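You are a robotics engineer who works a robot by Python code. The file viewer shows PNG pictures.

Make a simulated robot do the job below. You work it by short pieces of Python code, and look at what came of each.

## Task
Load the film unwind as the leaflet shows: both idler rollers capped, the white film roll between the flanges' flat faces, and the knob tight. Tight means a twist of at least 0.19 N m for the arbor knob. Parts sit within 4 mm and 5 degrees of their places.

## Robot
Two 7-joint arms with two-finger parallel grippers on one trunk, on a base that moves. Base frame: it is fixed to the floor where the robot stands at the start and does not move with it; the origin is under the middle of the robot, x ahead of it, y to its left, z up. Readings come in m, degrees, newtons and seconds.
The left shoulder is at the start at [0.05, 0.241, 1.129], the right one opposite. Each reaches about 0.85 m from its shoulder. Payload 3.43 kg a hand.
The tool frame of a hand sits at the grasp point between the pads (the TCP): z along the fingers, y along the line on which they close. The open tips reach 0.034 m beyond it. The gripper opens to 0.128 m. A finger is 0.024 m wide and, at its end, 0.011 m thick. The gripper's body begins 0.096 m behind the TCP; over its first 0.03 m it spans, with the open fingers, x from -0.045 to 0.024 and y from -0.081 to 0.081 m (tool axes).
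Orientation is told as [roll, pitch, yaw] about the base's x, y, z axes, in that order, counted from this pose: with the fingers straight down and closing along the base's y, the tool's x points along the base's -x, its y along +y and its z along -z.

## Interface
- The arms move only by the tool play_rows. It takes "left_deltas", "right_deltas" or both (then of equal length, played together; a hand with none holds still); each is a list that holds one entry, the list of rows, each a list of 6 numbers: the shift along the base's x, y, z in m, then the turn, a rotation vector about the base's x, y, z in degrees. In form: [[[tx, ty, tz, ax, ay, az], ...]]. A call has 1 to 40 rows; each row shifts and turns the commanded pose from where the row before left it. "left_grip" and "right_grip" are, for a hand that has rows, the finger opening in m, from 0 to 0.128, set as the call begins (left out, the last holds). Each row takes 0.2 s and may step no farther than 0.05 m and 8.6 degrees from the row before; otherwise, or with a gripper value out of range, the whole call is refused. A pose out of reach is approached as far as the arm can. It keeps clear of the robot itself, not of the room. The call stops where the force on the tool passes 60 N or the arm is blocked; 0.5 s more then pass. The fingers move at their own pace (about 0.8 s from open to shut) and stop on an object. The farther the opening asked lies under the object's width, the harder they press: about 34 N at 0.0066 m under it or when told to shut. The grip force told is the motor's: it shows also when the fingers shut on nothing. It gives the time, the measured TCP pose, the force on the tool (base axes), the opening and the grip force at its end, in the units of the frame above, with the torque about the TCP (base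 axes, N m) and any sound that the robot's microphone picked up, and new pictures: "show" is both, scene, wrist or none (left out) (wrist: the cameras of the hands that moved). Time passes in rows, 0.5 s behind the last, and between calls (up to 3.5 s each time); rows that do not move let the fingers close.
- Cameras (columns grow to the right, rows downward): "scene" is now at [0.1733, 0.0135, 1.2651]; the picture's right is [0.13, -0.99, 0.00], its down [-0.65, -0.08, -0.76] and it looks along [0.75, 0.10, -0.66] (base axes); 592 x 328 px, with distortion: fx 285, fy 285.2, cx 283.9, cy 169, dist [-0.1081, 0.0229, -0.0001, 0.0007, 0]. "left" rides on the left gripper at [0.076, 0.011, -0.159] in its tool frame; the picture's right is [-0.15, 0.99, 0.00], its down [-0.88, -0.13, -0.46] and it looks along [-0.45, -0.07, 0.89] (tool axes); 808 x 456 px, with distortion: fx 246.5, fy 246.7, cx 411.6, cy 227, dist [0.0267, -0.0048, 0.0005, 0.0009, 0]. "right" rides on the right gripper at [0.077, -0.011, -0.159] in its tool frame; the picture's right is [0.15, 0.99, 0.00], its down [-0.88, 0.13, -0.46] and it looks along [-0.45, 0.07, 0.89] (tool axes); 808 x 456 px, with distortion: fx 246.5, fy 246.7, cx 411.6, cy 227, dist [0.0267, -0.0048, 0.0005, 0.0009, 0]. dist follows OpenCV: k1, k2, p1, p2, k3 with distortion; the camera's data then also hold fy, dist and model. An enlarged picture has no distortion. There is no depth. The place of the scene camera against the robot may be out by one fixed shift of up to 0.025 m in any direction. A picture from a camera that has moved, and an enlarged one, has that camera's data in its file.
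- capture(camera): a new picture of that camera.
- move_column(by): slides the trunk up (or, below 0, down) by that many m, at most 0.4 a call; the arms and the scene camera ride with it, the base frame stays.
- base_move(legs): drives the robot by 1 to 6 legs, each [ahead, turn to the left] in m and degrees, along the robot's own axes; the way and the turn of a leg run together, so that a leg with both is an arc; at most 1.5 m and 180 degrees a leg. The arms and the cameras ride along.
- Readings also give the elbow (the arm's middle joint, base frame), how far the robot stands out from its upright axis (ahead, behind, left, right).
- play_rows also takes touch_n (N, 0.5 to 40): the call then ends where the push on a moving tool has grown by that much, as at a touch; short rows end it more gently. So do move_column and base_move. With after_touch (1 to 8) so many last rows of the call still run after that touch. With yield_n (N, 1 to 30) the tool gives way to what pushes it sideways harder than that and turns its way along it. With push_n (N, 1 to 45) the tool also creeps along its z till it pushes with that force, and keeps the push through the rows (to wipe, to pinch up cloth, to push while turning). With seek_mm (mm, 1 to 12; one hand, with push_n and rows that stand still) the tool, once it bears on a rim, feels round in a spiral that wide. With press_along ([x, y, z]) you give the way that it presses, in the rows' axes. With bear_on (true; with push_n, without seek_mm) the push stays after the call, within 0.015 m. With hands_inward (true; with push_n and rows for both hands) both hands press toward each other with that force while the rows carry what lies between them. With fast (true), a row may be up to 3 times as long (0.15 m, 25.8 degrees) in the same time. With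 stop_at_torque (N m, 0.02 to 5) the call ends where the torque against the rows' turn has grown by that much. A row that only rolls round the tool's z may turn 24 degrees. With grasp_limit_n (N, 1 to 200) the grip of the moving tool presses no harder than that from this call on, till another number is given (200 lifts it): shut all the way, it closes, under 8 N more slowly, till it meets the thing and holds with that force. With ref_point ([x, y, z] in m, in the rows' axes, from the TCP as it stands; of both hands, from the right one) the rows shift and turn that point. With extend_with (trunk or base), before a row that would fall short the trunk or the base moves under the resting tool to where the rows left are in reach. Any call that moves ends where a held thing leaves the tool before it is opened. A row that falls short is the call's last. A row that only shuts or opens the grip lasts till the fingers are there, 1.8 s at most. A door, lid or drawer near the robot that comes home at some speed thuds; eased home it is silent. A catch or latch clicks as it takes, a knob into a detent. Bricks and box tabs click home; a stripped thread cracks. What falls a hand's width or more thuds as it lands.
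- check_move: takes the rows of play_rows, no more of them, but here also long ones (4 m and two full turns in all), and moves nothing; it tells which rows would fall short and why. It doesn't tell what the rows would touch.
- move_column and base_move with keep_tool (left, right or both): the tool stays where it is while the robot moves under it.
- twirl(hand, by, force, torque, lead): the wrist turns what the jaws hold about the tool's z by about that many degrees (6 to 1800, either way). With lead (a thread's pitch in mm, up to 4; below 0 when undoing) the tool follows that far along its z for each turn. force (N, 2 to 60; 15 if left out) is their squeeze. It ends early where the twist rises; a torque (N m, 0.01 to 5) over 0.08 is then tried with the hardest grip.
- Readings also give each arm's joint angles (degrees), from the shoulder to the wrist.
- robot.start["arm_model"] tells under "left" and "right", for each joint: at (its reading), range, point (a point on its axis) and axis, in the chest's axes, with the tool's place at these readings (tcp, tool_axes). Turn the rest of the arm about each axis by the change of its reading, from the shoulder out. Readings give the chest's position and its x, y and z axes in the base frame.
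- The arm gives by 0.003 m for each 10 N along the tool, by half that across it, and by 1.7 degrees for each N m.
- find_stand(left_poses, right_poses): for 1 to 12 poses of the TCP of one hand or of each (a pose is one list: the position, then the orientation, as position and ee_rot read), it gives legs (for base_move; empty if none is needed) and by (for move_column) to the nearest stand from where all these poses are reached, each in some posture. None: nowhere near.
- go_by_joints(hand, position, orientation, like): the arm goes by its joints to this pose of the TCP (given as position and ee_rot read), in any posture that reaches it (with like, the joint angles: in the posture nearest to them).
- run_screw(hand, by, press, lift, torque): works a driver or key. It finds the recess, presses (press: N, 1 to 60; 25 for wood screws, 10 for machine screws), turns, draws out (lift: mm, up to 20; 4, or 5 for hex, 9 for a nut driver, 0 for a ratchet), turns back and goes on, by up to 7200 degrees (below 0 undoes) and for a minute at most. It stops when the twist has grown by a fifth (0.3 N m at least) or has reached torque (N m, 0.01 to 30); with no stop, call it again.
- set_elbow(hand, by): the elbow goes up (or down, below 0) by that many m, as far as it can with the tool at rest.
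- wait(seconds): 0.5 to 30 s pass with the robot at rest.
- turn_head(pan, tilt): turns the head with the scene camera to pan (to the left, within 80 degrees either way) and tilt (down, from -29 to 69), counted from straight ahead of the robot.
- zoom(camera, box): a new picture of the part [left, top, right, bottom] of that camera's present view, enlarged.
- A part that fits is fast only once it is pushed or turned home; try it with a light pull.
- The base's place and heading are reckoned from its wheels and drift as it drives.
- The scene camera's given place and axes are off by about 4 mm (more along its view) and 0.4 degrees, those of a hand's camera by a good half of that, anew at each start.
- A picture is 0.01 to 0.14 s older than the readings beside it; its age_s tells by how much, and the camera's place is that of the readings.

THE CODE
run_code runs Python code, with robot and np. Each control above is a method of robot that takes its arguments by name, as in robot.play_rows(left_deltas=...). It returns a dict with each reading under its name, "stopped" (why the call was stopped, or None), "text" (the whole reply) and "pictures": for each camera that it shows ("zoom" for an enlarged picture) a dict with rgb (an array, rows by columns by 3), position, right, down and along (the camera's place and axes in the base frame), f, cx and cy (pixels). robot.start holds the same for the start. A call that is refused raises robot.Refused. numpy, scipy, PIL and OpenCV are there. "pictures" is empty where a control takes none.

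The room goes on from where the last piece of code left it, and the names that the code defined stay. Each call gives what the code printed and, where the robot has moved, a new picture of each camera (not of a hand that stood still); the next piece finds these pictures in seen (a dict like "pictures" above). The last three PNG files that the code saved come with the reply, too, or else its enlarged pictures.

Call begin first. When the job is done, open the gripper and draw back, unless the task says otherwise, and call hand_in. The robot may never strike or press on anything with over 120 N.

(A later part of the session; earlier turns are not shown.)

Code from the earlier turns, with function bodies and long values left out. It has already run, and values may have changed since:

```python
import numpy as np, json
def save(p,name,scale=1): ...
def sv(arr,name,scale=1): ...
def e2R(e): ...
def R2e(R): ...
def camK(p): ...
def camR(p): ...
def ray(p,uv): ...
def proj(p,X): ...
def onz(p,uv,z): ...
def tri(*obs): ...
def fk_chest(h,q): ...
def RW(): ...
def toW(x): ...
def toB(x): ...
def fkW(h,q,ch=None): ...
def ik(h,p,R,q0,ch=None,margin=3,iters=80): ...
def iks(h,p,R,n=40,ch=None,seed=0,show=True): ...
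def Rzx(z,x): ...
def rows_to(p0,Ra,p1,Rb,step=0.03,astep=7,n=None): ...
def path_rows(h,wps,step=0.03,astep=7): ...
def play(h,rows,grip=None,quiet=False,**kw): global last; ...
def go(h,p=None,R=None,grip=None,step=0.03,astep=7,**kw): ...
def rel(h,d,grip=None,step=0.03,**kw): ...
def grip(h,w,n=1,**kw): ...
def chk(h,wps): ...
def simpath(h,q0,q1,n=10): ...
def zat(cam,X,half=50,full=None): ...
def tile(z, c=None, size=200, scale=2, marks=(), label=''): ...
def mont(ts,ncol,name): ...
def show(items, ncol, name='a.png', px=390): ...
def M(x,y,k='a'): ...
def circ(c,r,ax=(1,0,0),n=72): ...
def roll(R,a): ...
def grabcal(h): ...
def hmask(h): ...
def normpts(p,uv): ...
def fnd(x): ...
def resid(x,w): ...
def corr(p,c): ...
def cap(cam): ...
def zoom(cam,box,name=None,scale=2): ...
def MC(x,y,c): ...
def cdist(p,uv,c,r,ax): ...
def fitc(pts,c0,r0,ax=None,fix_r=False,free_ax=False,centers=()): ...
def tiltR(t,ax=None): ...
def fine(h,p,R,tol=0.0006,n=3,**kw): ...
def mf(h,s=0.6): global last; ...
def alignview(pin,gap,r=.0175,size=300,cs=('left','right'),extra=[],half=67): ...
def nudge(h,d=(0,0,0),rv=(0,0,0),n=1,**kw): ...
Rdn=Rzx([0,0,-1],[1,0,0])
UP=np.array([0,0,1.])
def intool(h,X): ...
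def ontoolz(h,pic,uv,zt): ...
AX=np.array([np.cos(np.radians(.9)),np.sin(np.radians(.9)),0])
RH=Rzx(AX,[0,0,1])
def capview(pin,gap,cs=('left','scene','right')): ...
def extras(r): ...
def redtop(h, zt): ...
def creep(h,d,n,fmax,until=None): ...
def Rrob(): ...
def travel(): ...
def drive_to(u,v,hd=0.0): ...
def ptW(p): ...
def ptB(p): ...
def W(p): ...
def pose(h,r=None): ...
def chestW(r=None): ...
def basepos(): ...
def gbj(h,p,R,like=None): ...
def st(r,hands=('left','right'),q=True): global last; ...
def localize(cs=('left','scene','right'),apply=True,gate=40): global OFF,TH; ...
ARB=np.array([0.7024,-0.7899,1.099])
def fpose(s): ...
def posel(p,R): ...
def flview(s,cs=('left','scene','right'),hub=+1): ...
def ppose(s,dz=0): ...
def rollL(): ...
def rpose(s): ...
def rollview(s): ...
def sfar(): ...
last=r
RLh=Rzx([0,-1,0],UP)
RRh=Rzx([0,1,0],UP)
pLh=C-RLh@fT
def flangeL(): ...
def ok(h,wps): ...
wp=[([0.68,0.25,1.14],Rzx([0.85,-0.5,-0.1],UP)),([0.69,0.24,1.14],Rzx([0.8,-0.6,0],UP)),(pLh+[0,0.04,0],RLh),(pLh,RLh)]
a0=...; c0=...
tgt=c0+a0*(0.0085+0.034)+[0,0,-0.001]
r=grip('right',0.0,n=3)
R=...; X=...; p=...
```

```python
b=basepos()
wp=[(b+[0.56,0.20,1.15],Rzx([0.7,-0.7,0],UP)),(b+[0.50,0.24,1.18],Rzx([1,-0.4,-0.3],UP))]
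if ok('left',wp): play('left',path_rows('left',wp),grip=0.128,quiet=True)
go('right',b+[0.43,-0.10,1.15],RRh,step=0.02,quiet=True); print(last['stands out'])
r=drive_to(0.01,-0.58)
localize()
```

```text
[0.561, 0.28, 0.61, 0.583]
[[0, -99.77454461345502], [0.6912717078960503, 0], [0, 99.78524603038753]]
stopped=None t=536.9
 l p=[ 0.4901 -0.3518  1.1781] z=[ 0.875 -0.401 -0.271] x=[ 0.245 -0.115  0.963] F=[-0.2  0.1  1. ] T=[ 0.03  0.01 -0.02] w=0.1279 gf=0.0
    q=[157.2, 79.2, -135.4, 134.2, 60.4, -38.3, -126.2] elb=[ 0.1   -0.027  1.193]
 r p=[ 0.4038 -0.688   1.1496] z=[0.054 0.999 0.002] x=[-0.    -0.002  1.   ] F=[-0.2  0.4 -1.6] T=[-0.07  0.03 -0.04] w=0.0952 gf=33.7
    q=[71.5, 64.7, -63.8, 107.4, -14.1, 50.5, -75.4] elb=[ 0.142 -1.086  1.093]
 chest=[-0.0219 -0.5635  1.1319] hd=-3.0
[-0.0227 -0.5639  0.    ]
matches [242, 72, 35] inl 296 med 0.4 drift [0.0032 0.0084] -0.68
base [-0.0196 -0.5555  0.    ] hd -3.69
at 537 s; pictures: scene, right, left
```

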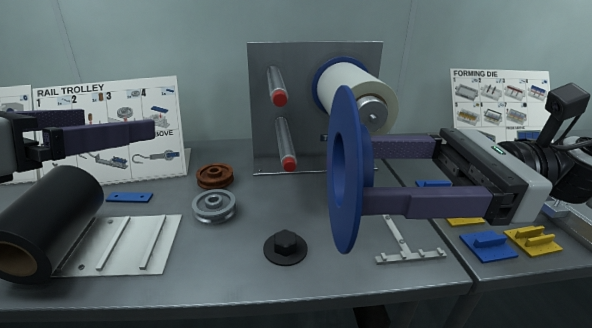

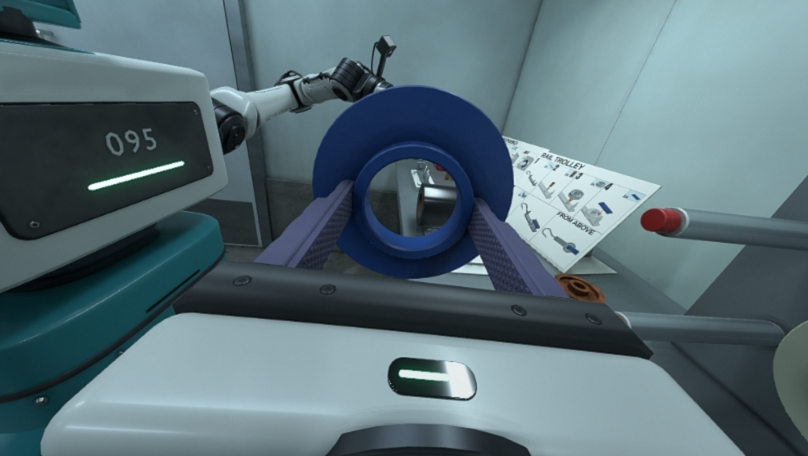

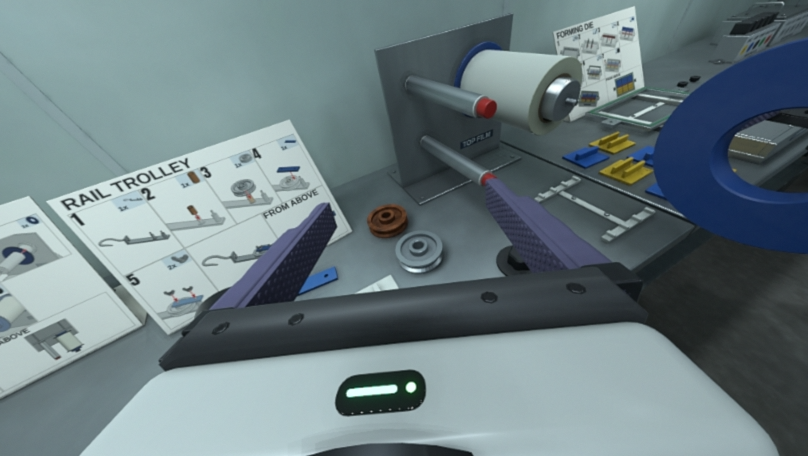

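```python
r=robot.base_move(legs=[[0.06,0],[0,3.7]]); last=r; localize()
fB=np.array([0.0008,0,0.043])
def bpose(s): return ARB+AX*s-RH@fB
wp=[([0.52,-0.76,1.12],Rzx([0.7,0.7,0],UP)),(bpose(-0.08),RH),(bpose(-0.025),RH)]
if ok('right',wp+[(bpose(0.025),RH)]): r=play('right',path_rows('right',wp,step=0.015,astep=5))
wp=[([0.55,-0.50,1.10],Rzx([0.45,-0.89,0.0],UP))]
if ok('left',wp): r=play('left',path_rows('left',wp))
def fbview(s):
    c0=ARB+AX*s
    mk=[circ(c0,.085),circ(c0-AX*.023,.040),circ(c0-AX*.023,.0475),circ(ARB,.0335),circ(ARB-AX*.02,.0045),circ(ARB+AX*.0235-[0,0,.001],.0696)]
    show([(zat(c,c0,{'left':110,'scene':90,'right':170}[c]),c0,{'left':456,'scene':328,'right':456}[c],mk,c) for c in ('left','scene','right')],3,px=640)
fbview(-0.025)
```

```text
matches [216, 75, 36] inl 247 med 0.7 drift [-0.0016 -0.0039] 0.21
base [ 0.0399 -0.5605  0.    ] hd 0.12
stopped=None t=543.5
 r p=[ 0.6372 -0.7905  1.0997] z=[1.    0.018 0.001] x=[-0.001 -0.002  1.   ] F=[-0.2  0.8 -1.3] T=[-0.02  0.07  0.  ] w=0.0952 gf=33.9
    q=[40.5, 46.2, -38.2, 126.3, -6.0, -62.4, -120.4] elb=[ 0.246 -1.023  0.969]
 chest=[ 0.0411 -0.5632  1.1302] hd=0.1
 extra: ["right joints allow a turn about the tool's z of: [160.0, -120.0]"]
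stopped=None t=545.4
 l p=[ 0.5499 -0.5019  1.0989] z=[ 0.446 -0.895  0.   ] x=[-0.003 -0.001  1.   ] F=[-0.  -0.3  0.1] T=[ 0.04  0.03 -0.01] w=0.1279 gf=0.0
    q=[86.0, 62.0, -91.5, 116.1, 18.0, 9.9, -112.4] elb=[ 0.252 -0.056  1.121]
 chest=[ 0.0411 -0.563   1.1309] hd=0.2
 extra: ["left joints allow a turn about the tool's z of: [140.0, -330.0]"]
at 545 s; pictures: scene, right, left, a.png
```

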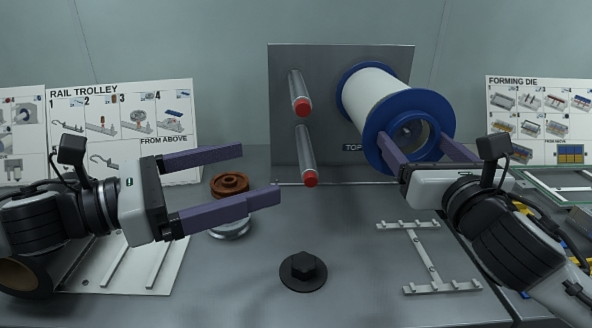

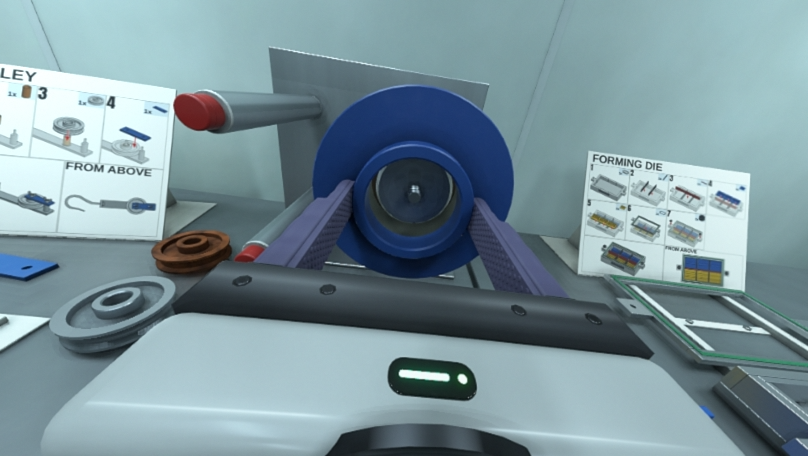

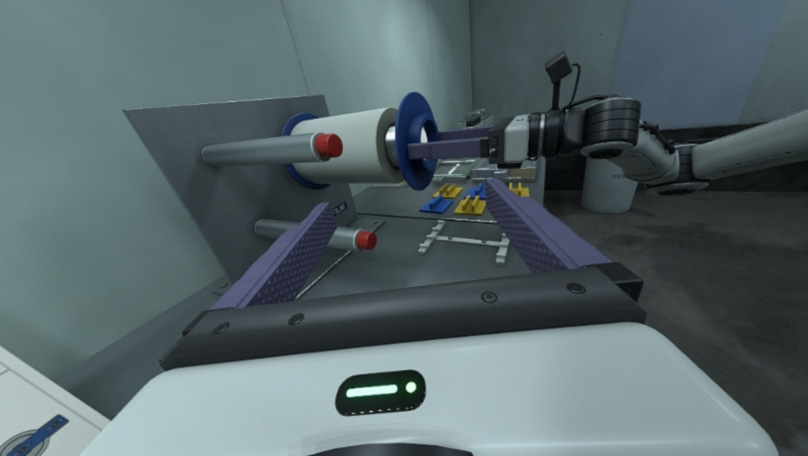

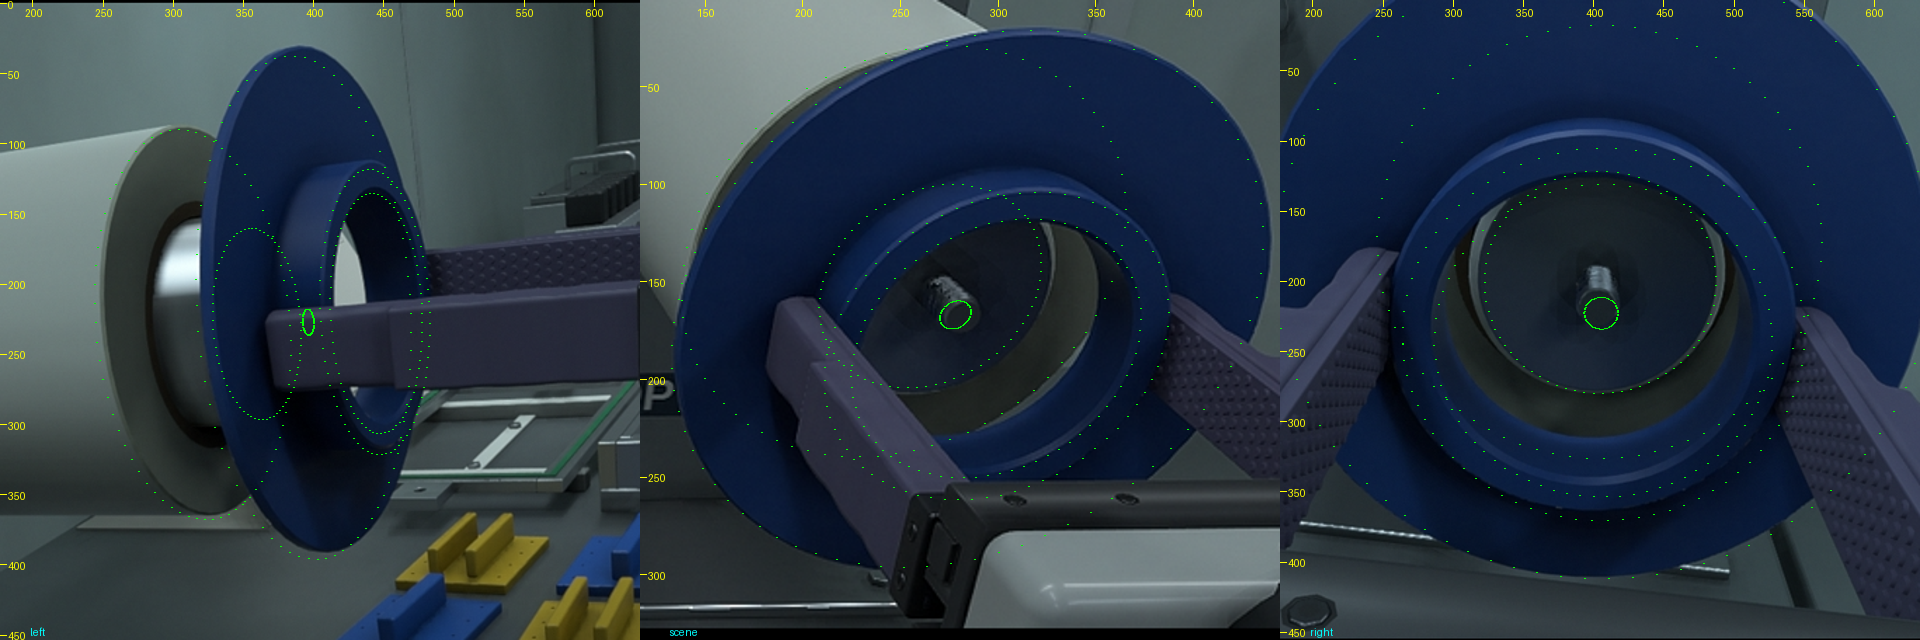

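```python
rel('right',[0,-0.0005,-0.0016],quiet=True)
def sB():
    p,R=pose('right'); return (p+R@fB-ARB)@AX
for d,stp in [(0.018,0.003),(0.014,0.002),(0.024,0.002)]:
    r=rel('right',AX*d,step=stp,touch_n=5,quiet=True)
    f=mf('right'); print(pose('right')[0],'s %.4f'%sB(),f.round(2),toW(last['right_ft_torque']).round(2))
    if r['stopped']: break
fbview(0.0235)
```

```text
[ 0.6531 -0.7915  1.0982] s -0.0063 [-0.38  0.15 -1.8 ] [-0.01  0.07  0.01]
[ 0.6667 -0.7921  1.0973] s 0.0073 [ 0.04 -0.2  -1.43] [-0.01  0.05 -0.03]
stopped=stopped in row 11 (right hand): the force on the tool changed by as much as was asked; the commanded pose now lies on the row's line, as far along as the tool got t=553.3
 r p=[ 0.6845 -0.7914  1.0983] z=[1.    0.021 0.005] x=[-0.005 -0.003  1.   ] F=[-1.  -1.4  1.2] T=[ 0.   -0.01  0.07] w=0.0952 gf=34.0
    q=[44.4, 41.9, -39.3, 115.5, -5.7, -56.1, -122.2] elb=[ 0.273 -1.004  0.974]
 chest=[ 0.0409 -0.5632  1.1303] hd=0.1
 extra: ["right joints allow a turn about the tool's z of: [160.0, -120.0]"]
[ 0.6845 -0.7914  1.0983] s 0.0251 [-1.03 -1.01 -0.22] [ 0.   -0.04  0.07]
at 554 s; pictures: scene, right, left, a.png
```

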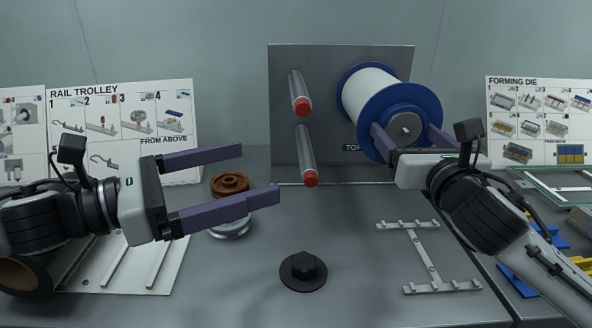

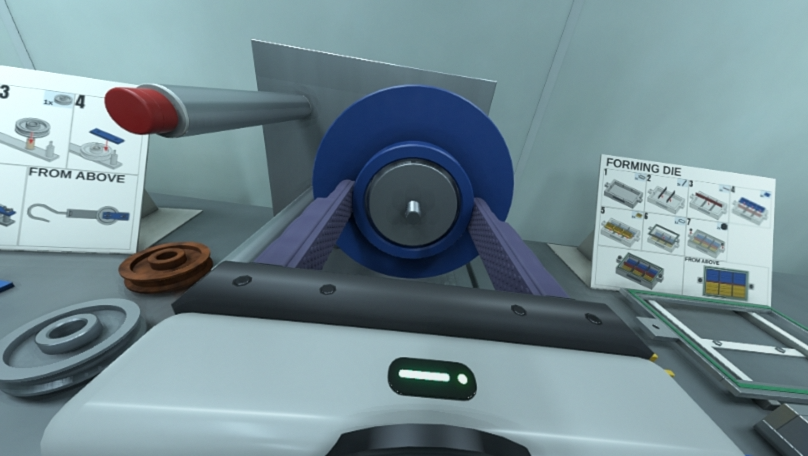

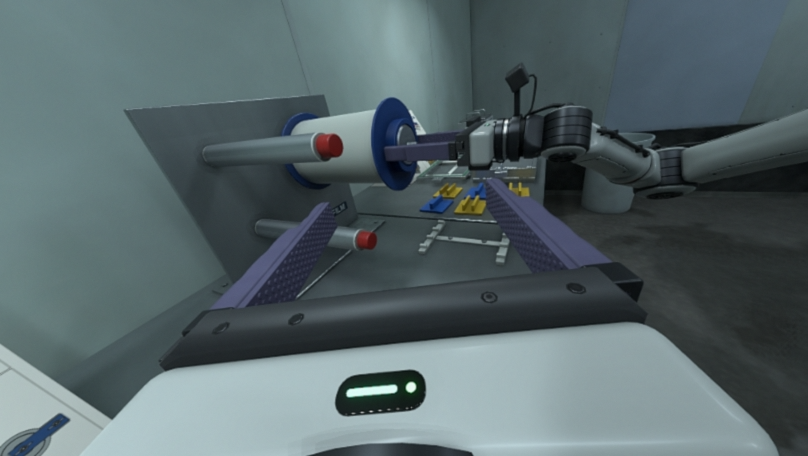

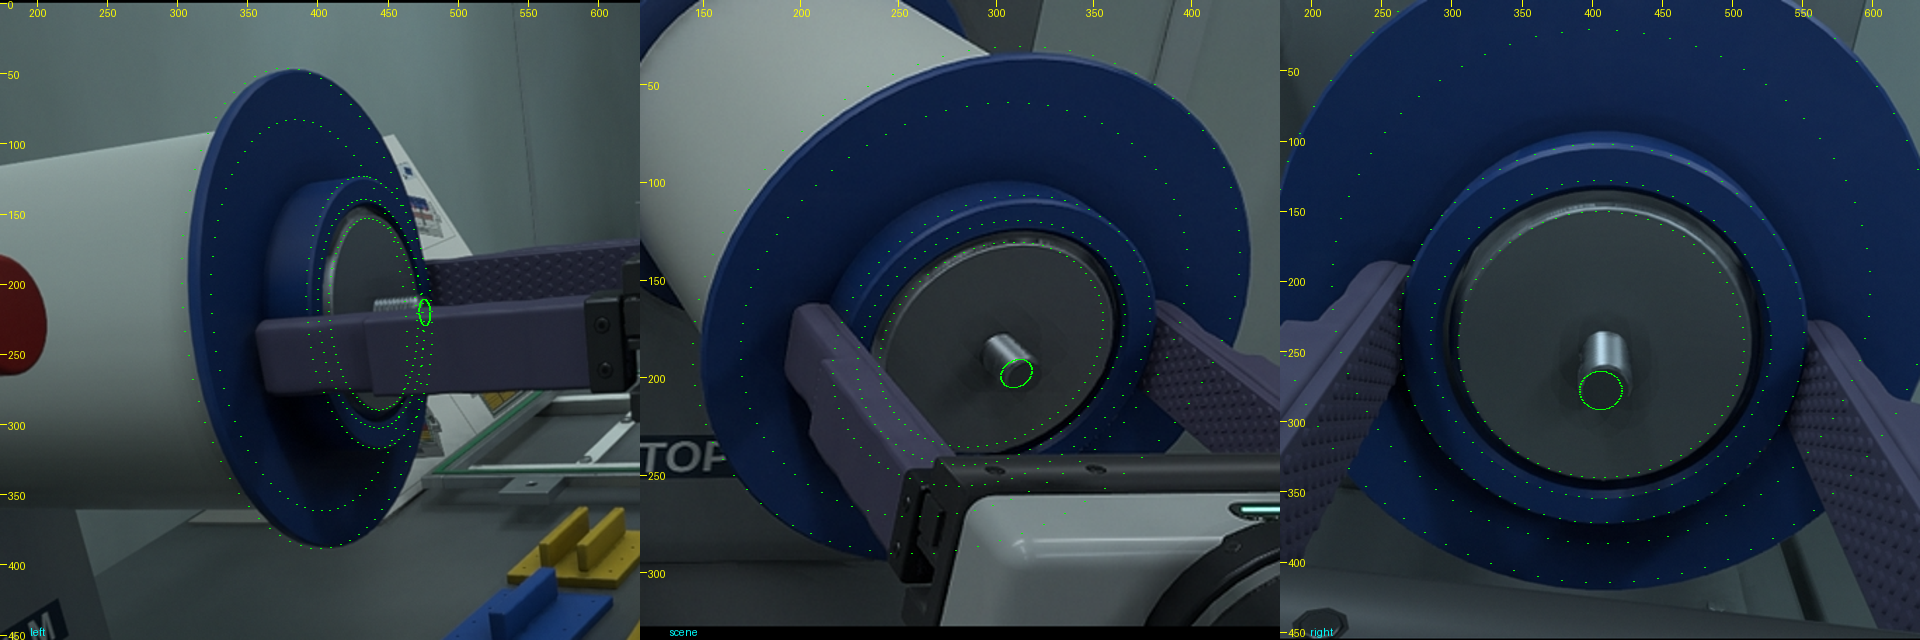

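```python
r=creep('right',AX*0.0015,8,14)
n=0
r=creep('right',-AX*0.0015,8,-1.5)
grip('right',0.118,n=3,quiet=True)
r=rel('right',-AX*0.09,step=0.01)
fbview(0.0245)
```

```text
0 [ 0.6849 -0.7914  1.0983] [-3.6 -1.3 -1. ] [-0.02 -0.06  0.13] []
1 [ 0.6849 -0.7914  1.0983] [-4.  -1.7 -0.6] [-0.01 -0.05  0.17] []
2 [ 0.6851 -0.7917  1.0981] [-7.  -2.7 -1.8] [-0.04  0.11  0.31] []
3 [ 0.6852 -0.7918  1.0981] [-9.7 -4.3 -1.9] [-0.06 -0.18  0.18] []
4 [ 0.6853 -0.7917  1.0981] [-12.   -4.8  -2. ] [-0.03  0.15  0.7 ] []
5 [ 0.6853 -0.7917  1.0981] [-16.5  -5.   -3.1] [-0.04  0.02  0.23] []
0 [ 0.6853 -0.7917  1.0981] [-14.8  -4.9  -2.4] [-0.04  0.02  0.27] []
1 [ 0.6853 -0.7917  1.0981] [-11.2  -3.3  -0.2] [0.   0.12 0.25] []
2 [ 0.6853 -0.7917  1.0981] [-7.1 -2.5 -1.5] [-0.02 -0.01  0.22] []
3 [ 0.6853 -0.7917  1.0981] [-4.3 -2.   0.5] [ 0.03 -0.01  0.23] []
4 [ 0.6853 -0.7918  1.0979] [-2.1 -1.3  0.5] [0.03 0.01 0.2 ] []
5 [ 0.6847 -0.7919  1.0977] [ 0.6 -0.8  0.3] [ 0.02  0.01 -0.05] []
stopped=None t=568.1
 r p=[ 0.5951 -0.7934  1.0973] z=[1.    0.018 0.003] x=[-0.003 -0.002  1.   ] F=[ 0.  -0.1  0.6] T=[0.01 0.02 0.01] w=0.1187 gf=0.1
    q=[35.7, 50.5, -36.7, 135.1, -7.3, -66.3, -118.0] elb=[ 0.221 -1.037  0.97 ]
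 chest=[ 0.0395 -0.5642  1.1312] hd=0.1
 extra: ["right joints allow a turn about the tool's z of: [160.0, -110.0]"]
at 568 s; pictures: scene, right, left, a.png
```

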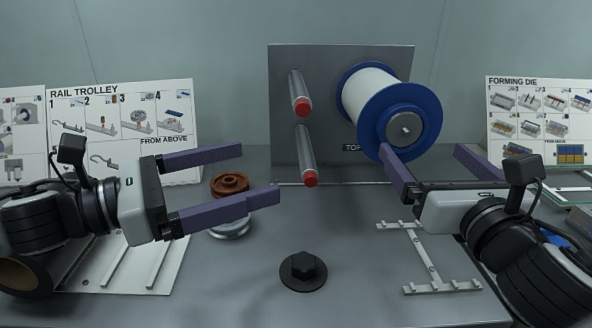

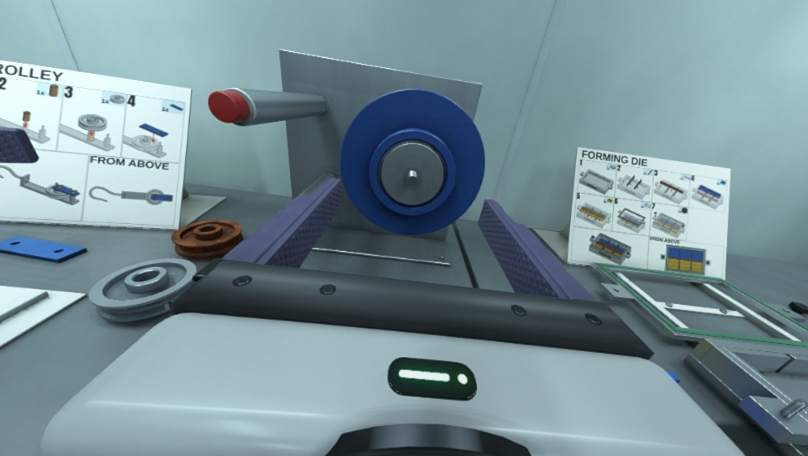

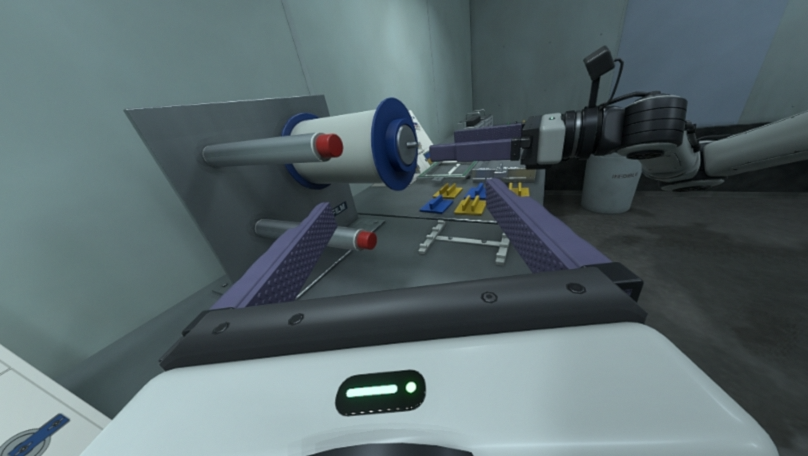

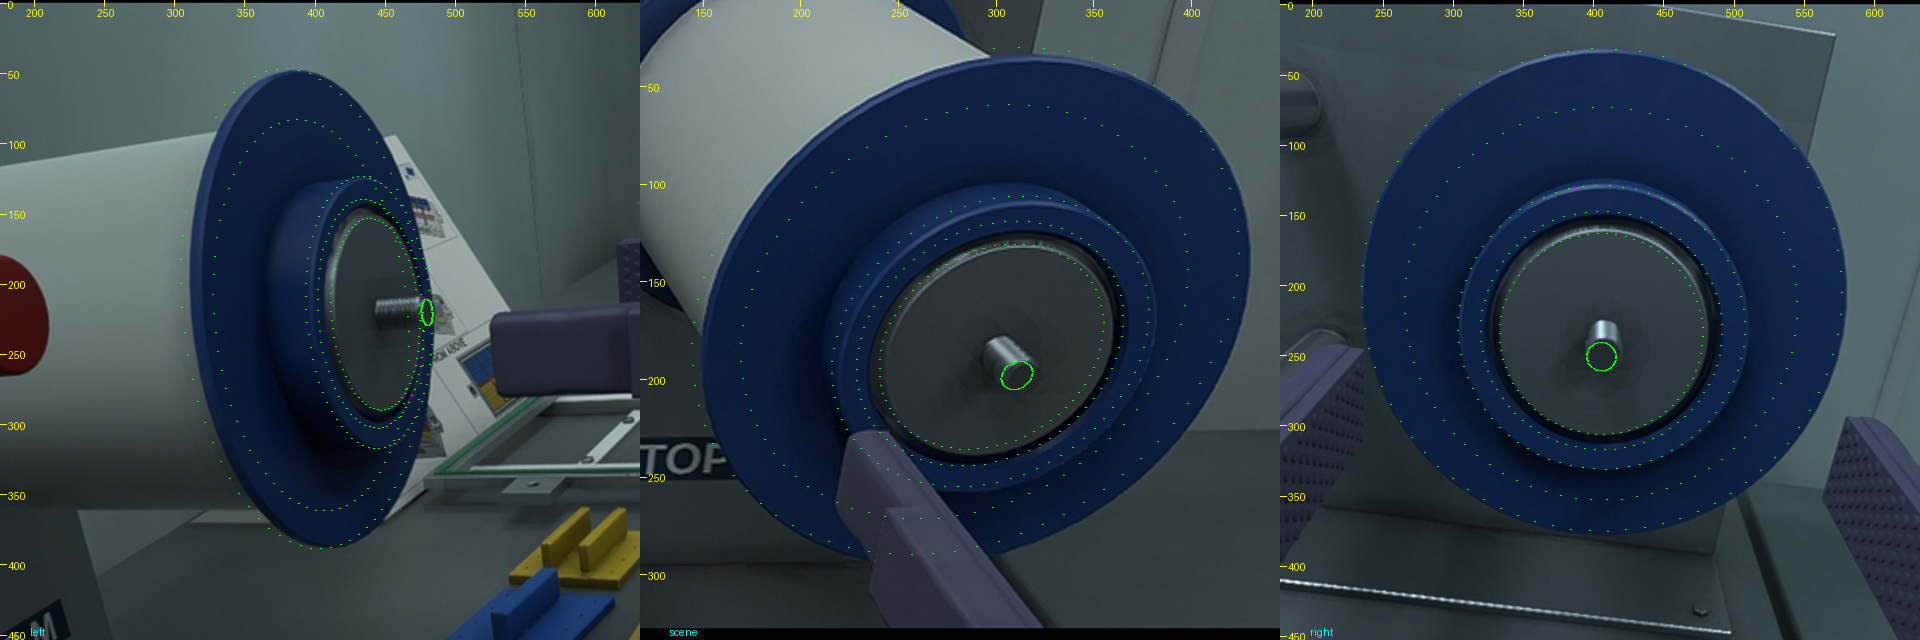

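```python
wp=[([0.53,-0.37,1.06],Rzx([0.4,-0.9,-0.1],UP))]
if ok('left',wp): r=play('left',path_rows('left',wp),quiet=True)
kn=np.array([0.584,-0.602,0.861])
wp=[([0.59,-0.70,1.06],Rzx([0.85,0.1,-0.5],UP)),([0.56,-0.62,1.0],Rzx([0.45,0,-0.9],UP)),([0.555,-0.602,0.96],Rdn)]
if ok('right',wp): r=play('right',path_rows('right',wp),grip=0.09)
```

```text
stopped=None t=572.7
 r p=[ 0.5534 -0.6026  0.9605] z=[-0.005  0.005 -1.   ] x=[ 1.    -0.001 -0.005] F=[-0.3  0.3  0.1] T=[ 0.   -0.01 -0.04] w=0.0904 gf=0.1
    q=[81.5, 9.4, -64.3, 74.2, 75.0, -110.5, -119.8] elb=[ 0.397 -0.837  1.097]
 chest=[ 0.0407 -0.5638  1.1335] hd=0.1
 extra: ["right joints allow a turn about the tool's z of: [290.0, -50.0]"]
at 573 s; pictures: scene, right, left
```

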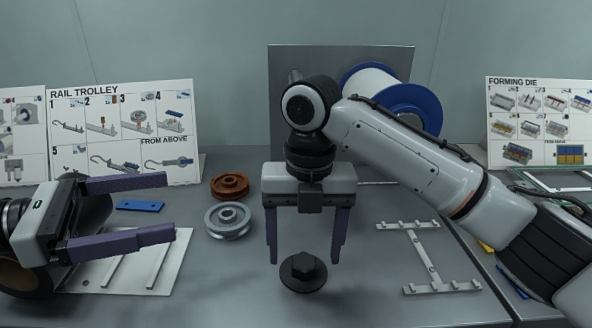

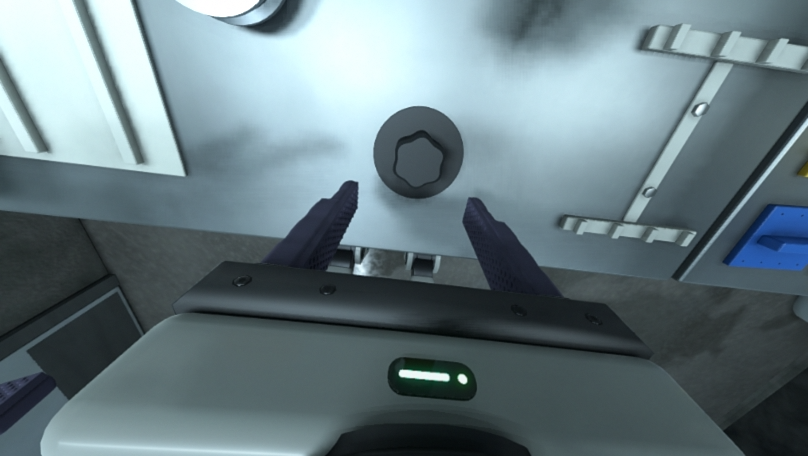

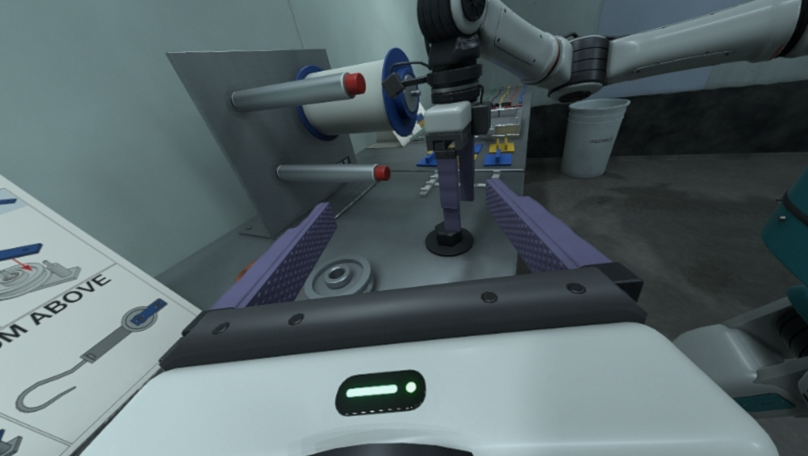

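```python
F={c:cap(c) for c in ('left','scene','right')}
o,v=ray(F['left'],(385,80)); print('camera housing front',o+v*(-0.58-o[1])/v[1])
o,v=ray(F['left'],(392,98)); print('camera housing low',o+v*(-0.58-o[1])/v[1])
X=kn+[0,0,0.015]
its=[(zat(c,X,{'left':67,'scene':55,'right':100}[c],F[c]),X,{'left':360,'scene':328,'right':456}[c],[],c) for c in F]
its=[(dict(z,rgb=np.clip((z['rgb']/255.)**0.55*255,0,255).astype('uint8')),a,b_,m,l) for z,a,b_,m,l in its]
show(its,3,px=600)
```

```text
camera housing front [ 0.6443 -0.58    1.1403]
camera housing low [ 0.6384 -0.58    1.1182]
at 573 s; pictures: a.png
```

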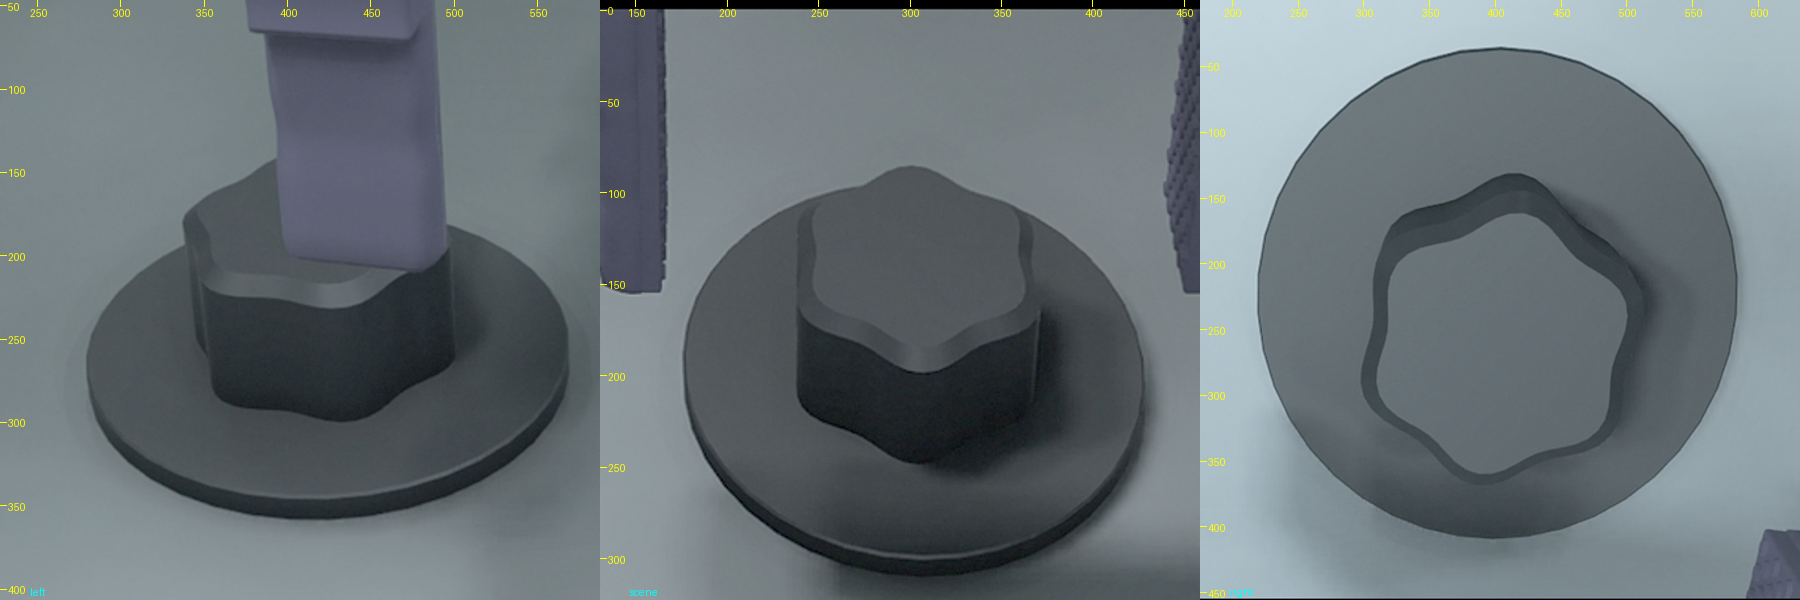

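```python
kw=fitc([M(86,358),M(315,496),M(569,340),M(684,360),M(920,553),M(1143,375),M(1258,300),M(1500,49),M(1737,285),M(1495,538)],kn+[0,0,.005],.046,ax=UP)
tf,e=tri(M(912,167),M(1517,212)); tn,e2=tri(M(922,344),M(1485,474),M(420,283)); print(tf,e,tn,e2)
zt_=(tf[2]+tn[2])/2
lob=[onz(*M(*q),zt_) for q in [(1517,212),(1622,295),(1600,422),(1485,474),(1380,398),(1397,265)]]
cc=np.mean(lob,0); print('top centre',cc,[ (round(np.degrees(np.arctan2(*(l-cc)[[1,0]])),1),round(np.linalg.norm(l-cc),4)) for l in lob])
print('washer centre by right cam',np.mean([onz(*M(*q),kw[0][2]) for q in [(1258,300),(1737,285)]],0),np.mean([onz(*M(*q),kw[0][2]) for q in [(1500,49),(1495,538)]],0))
```

```text
c [ 0.5798 -0.603   0.8661] r 0.0455 ax [0. 0. 1.] rms mm 0.78
[ 0.6017 -0.603   0.8942] [0.0015, 0.0015] [ 0.5588 -0.6023  0.8883] [0.0035, 0.0037, 0.0043]
top centre [ 0.579  -0.6023  0.8913] [(np.float64(1.7), np.float64(0.0224)), (np.float64(-58.7), np.float64(0.0225)), (np.float64(-118.2), np.float64(0.0223)), (np.float64(-178.0), np.float64(0.0229)), (np.float64(121.0), np.float64(0.0229)), (np.float64(60.0), np.float64(0.0223))]
washer centre by right cam [ 0.5835 -0.6015  0.8661] [ 0.5796 -0.6022  0.8661]
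at 573 s; pictures: none, as the robot has not moved
```

```python
Rk=Rzx([0,0,-1],[np.cos(np.radians(1)),np.sin(np.radians(1)),0])
r=go('right',[0.5795,-0.6023,0.935],Rk,grip=0.07,step=0.015,quiet=True); print(pose('right')[0])
r=rel('right',[0,0,0.9035-pose('right')[0][2]],step=0.006,touch_n=4)
def brighten(z): return dict(z,rgb=np.clip((z['rgb']/255.)**0.55*255,0,255).astype('uint8'))
p,R=pose('right'); X=p+R[:,2]*(p[2]-0.866); Xt=p+R[:,2]*(p[2]-0.893)
show([(brighten(zat('right',X,130)),X,456,[circ(X,.0455,R[:,2]),circ(Xt,.0225,R[:,2]),Xt],'r'),(brighten(zat('left',X,67)),X,400,[],'l')],2,px=640)
```

```text
[ 0.5805 -0.6027  0.9348]
stopped=None t=575.4
 r p=[ 0.5803 -0.6019  0.9039] z=[ 0.005 -0.003 -1.   ] x=[1.    0.019 0.005] F=[ 0.1 -0.2 -0.8] T=[-0.01  0.03 -0.03] w=0.0703 gf=0.2
    q=[79.8, 8.8, -71.3, 67.6, 73.4, -101.6, -125.6] elb=[ 0.397 -0.833  1.085]
 chest=[ 0.0403 -0.5625  1.1336] hd=0.1
 extra: ["right joints allow a turn about the tool's z of: [300.0, -40.0]"]
at 575 s; pictures: scene, right, a.png
```

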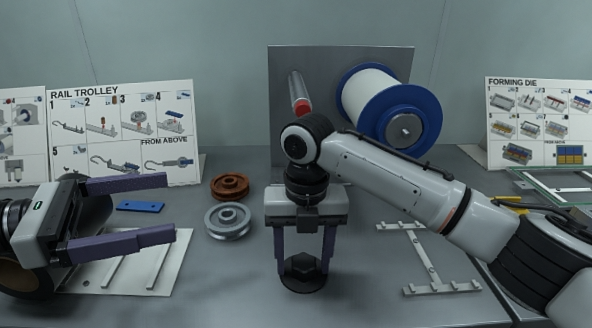

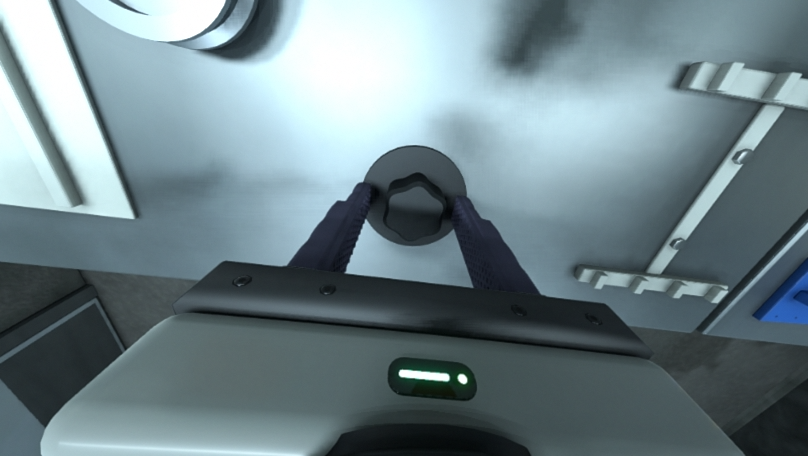

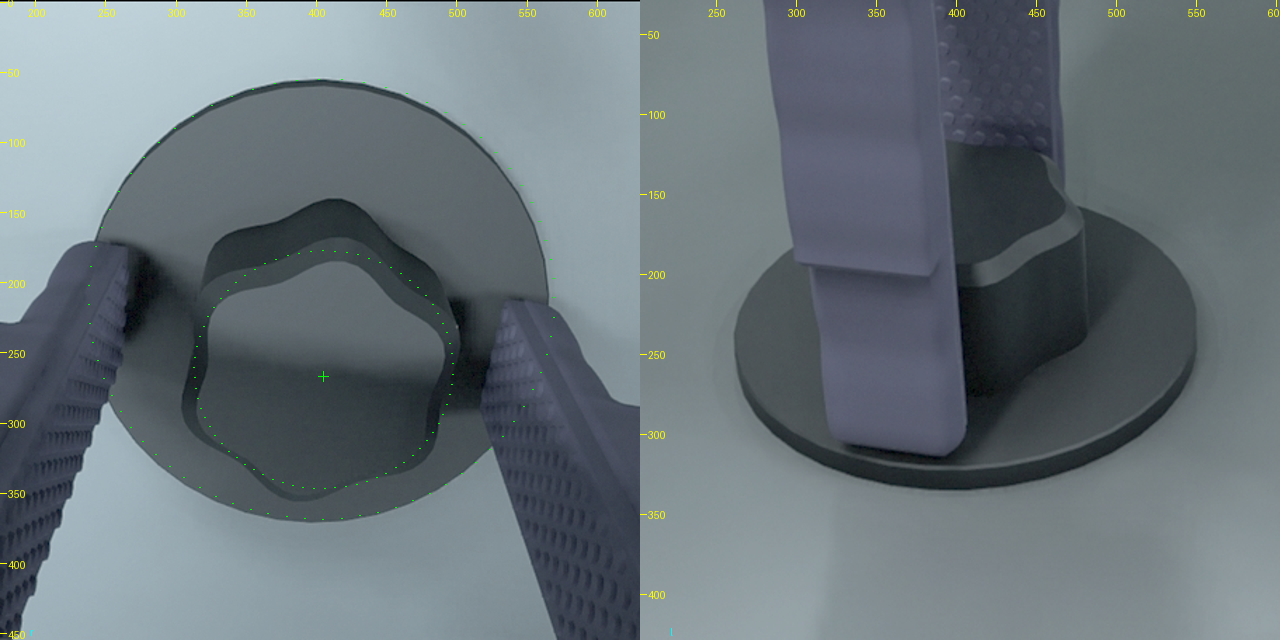

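```python
rel('right',[-0.0008,0.0006,0],quiet=True)
r=grip('right',0.0,n=3)
rel('right',[0,0,0.015],step=0.005,quiet=True); print(mf('right'))
wp=[([0.55,-0.62,0.97],Rdn),([0.56,-0.66,1.03],Rzx([0.6,0.3,-0.7],UP)),([0.56,-0.66,1.07],Rzx([0.6,0.8,0],UP))]
if ok('right',wp):
    r=play('right',path_rows('right',wp,step=0.015,astep=6))
    p,R=pose('right'); X=p+R[:,2]*0.043; Xw=p+R[:,2]*0.038
    show([(brighten(zat('right',X,130)),X,456,[circ(Xw,.0455,R[:,2])],'r'),(brighten(zat('left',X,67)),X,456,[X,circ(X,.0455,R[:,2])],'l')],2,px=640)
```

```text
stopped=None t=577.4
 r p=[ 0.5784 -0.5998  0.9037] z=[ 0.005 -0.005 -1.   ] x=[1.    0.019 0.005] F=[-0.1 -0.7 -0.1] T=[-0.08 -0.01 -0.01] w=0.0494 gf=33.1
    q=[79.8, 8.6, -71.3, 67.8, 73.4, -101.7, -125.3] elb=[ 0.395 -0.831  1.087]
 chest=[ 0.0403 -0.5625  1.1336] hd=0.1
 extra: ['left_mean force: [0.08, -0.27, 0.0]', 'right_mean force: [0.32, -0.11, 0.03]', "right joints allow a turn about the tool's z of: [300.0, -40.0]"]
[-0.4195 -0.4522 -1.43  ]
stopped=None t=584.2
 r p=[ 0.5575 -0.6605  1.0691] z=[ 0.599  0.801 -0.003] x=[0.001 0.003 1.   ] F=[-0.3  0.3 -1.3] T=[-0.01  0.02  0.01] w=0.0494 gf=33.9
    q=[62.0, 65.8, -70.4, 121.4, 42.8, -0.9, -145.6] elb=[ 0.222 -1.08   1.073]
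 chest=[ 0.0402 -0.5624  1.1331] hd=0.1
 extra: ["right joints allow a turn about the tool's z of: [360.0, -160.0]"]
at 584 s; pictures: scene, right, a.png
```

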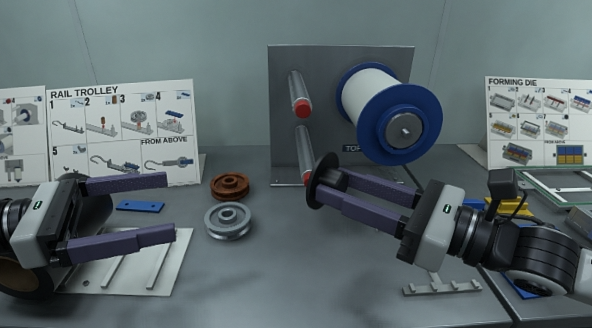

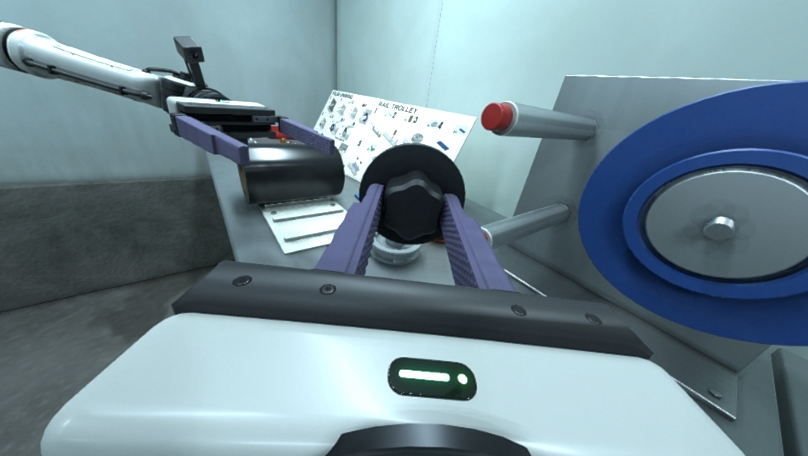

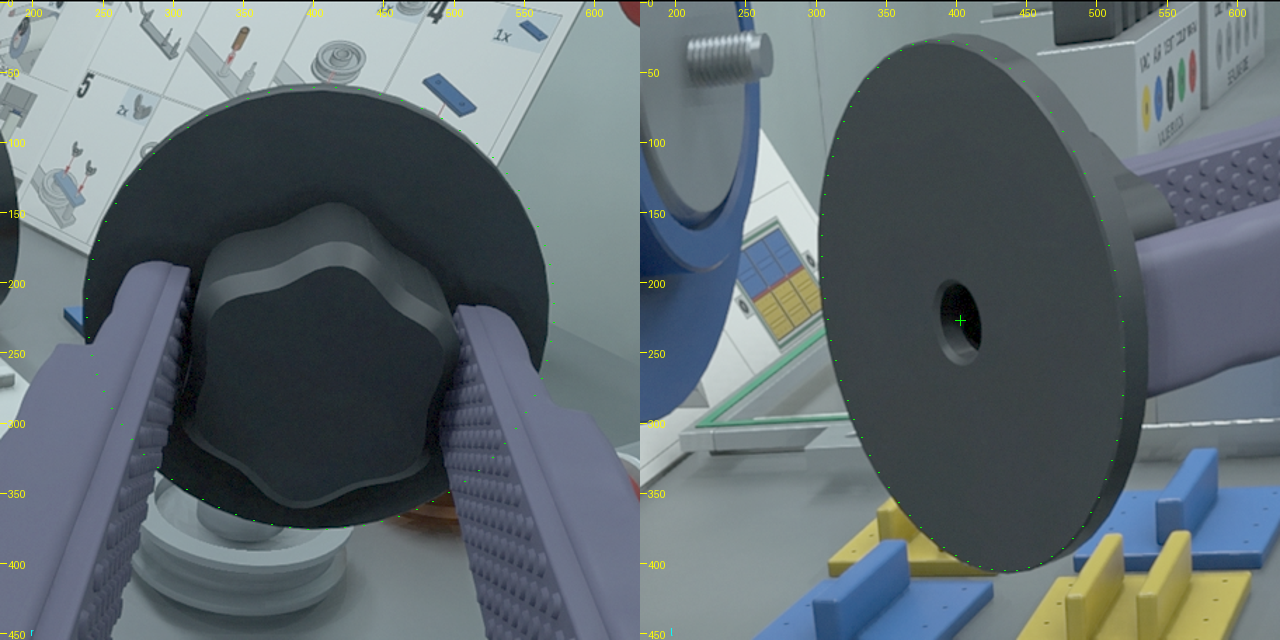

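```python
STUD=ARB-AX*0.020
def kpose(gap): return STUD-AX*(0.043+gap)
wp=[([0.585,-0.76,1.09],Rzx([0.95,0.3,0],UP)),(kpose(0.03),RH),(kpose(0.008),RH)]
if ok('right',wp): r=play('right',path_rows('right',wp,step=0.012,astep=5))
wp=[([0.57,-0.52,1.07],Rzx([0.35,-0.93,0.0],UP))]
if ok('left',wp): r=play('left',path_rows('left',wp))
def kview(gap):
    c0=STUD-AX*gap
    mk=[circ(c0,.0455),circ(c0-AX*.005,.0455),circ(ARB,.0335),circ(STUD,.0045),circ(ARB+AX*.0015-[0,0,.001],.0475),circ(ARB+AX*.019-[0,0,.001],.085)]
    show([(brighten(zat(c,c0+AX*.01,{'left':80,'scene':70,'right':150}[c])),c0+AX*.01,{'left':456,'scene':328,'right':456}[c],mk,c) for c in ('left','scene','right')],3,px=640)
kview(0.008)
```

```text
stopped=None t=587.5
 r p=[ 0.6338 -0.7908  1.0969] z=[1.    0.011 0.002] x=[-0.002  0.001  1.   ] F=[ 0.1 -0.4 -0.7] T=[0.   0.01 0.  ] w=0.0494 gf=33.9
    q=[32.3, 37.8, -27.9, 126.9, -6.3, -61.5, -131.7] elb=[ 0.238 -0.987  0.928]
 chest=[ 0.0395 -0.5639  1.1328] hd=0.1
 extra: ["right joints allow a turn about the tool's z of: [130.0, -120.0]"]
stopped=None t=589.2
 l p=[ 0.5678 -0.5218  1.0685] z=[ 0.346 -0.938 -0.   ] x=[ 0. -0.  1.] F=[ 0.3 -0.3 -0.8] T=[0.02 0.02 0.01] w=0.1279 gf=0.0
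    q=[85.7, 54.8, -95.6, 105.6, 18.1, 20.0, -114.3] elb=[ 0.287 -0.082  1.114]
 chest=[ 0.0404 -0.563   1.1294] hd=0.1
 extra: ["left joints allow a turn about the tool's z of: [130.0, -320.0]"]
at 589 s; pictures: scene, right, left, a.png
```

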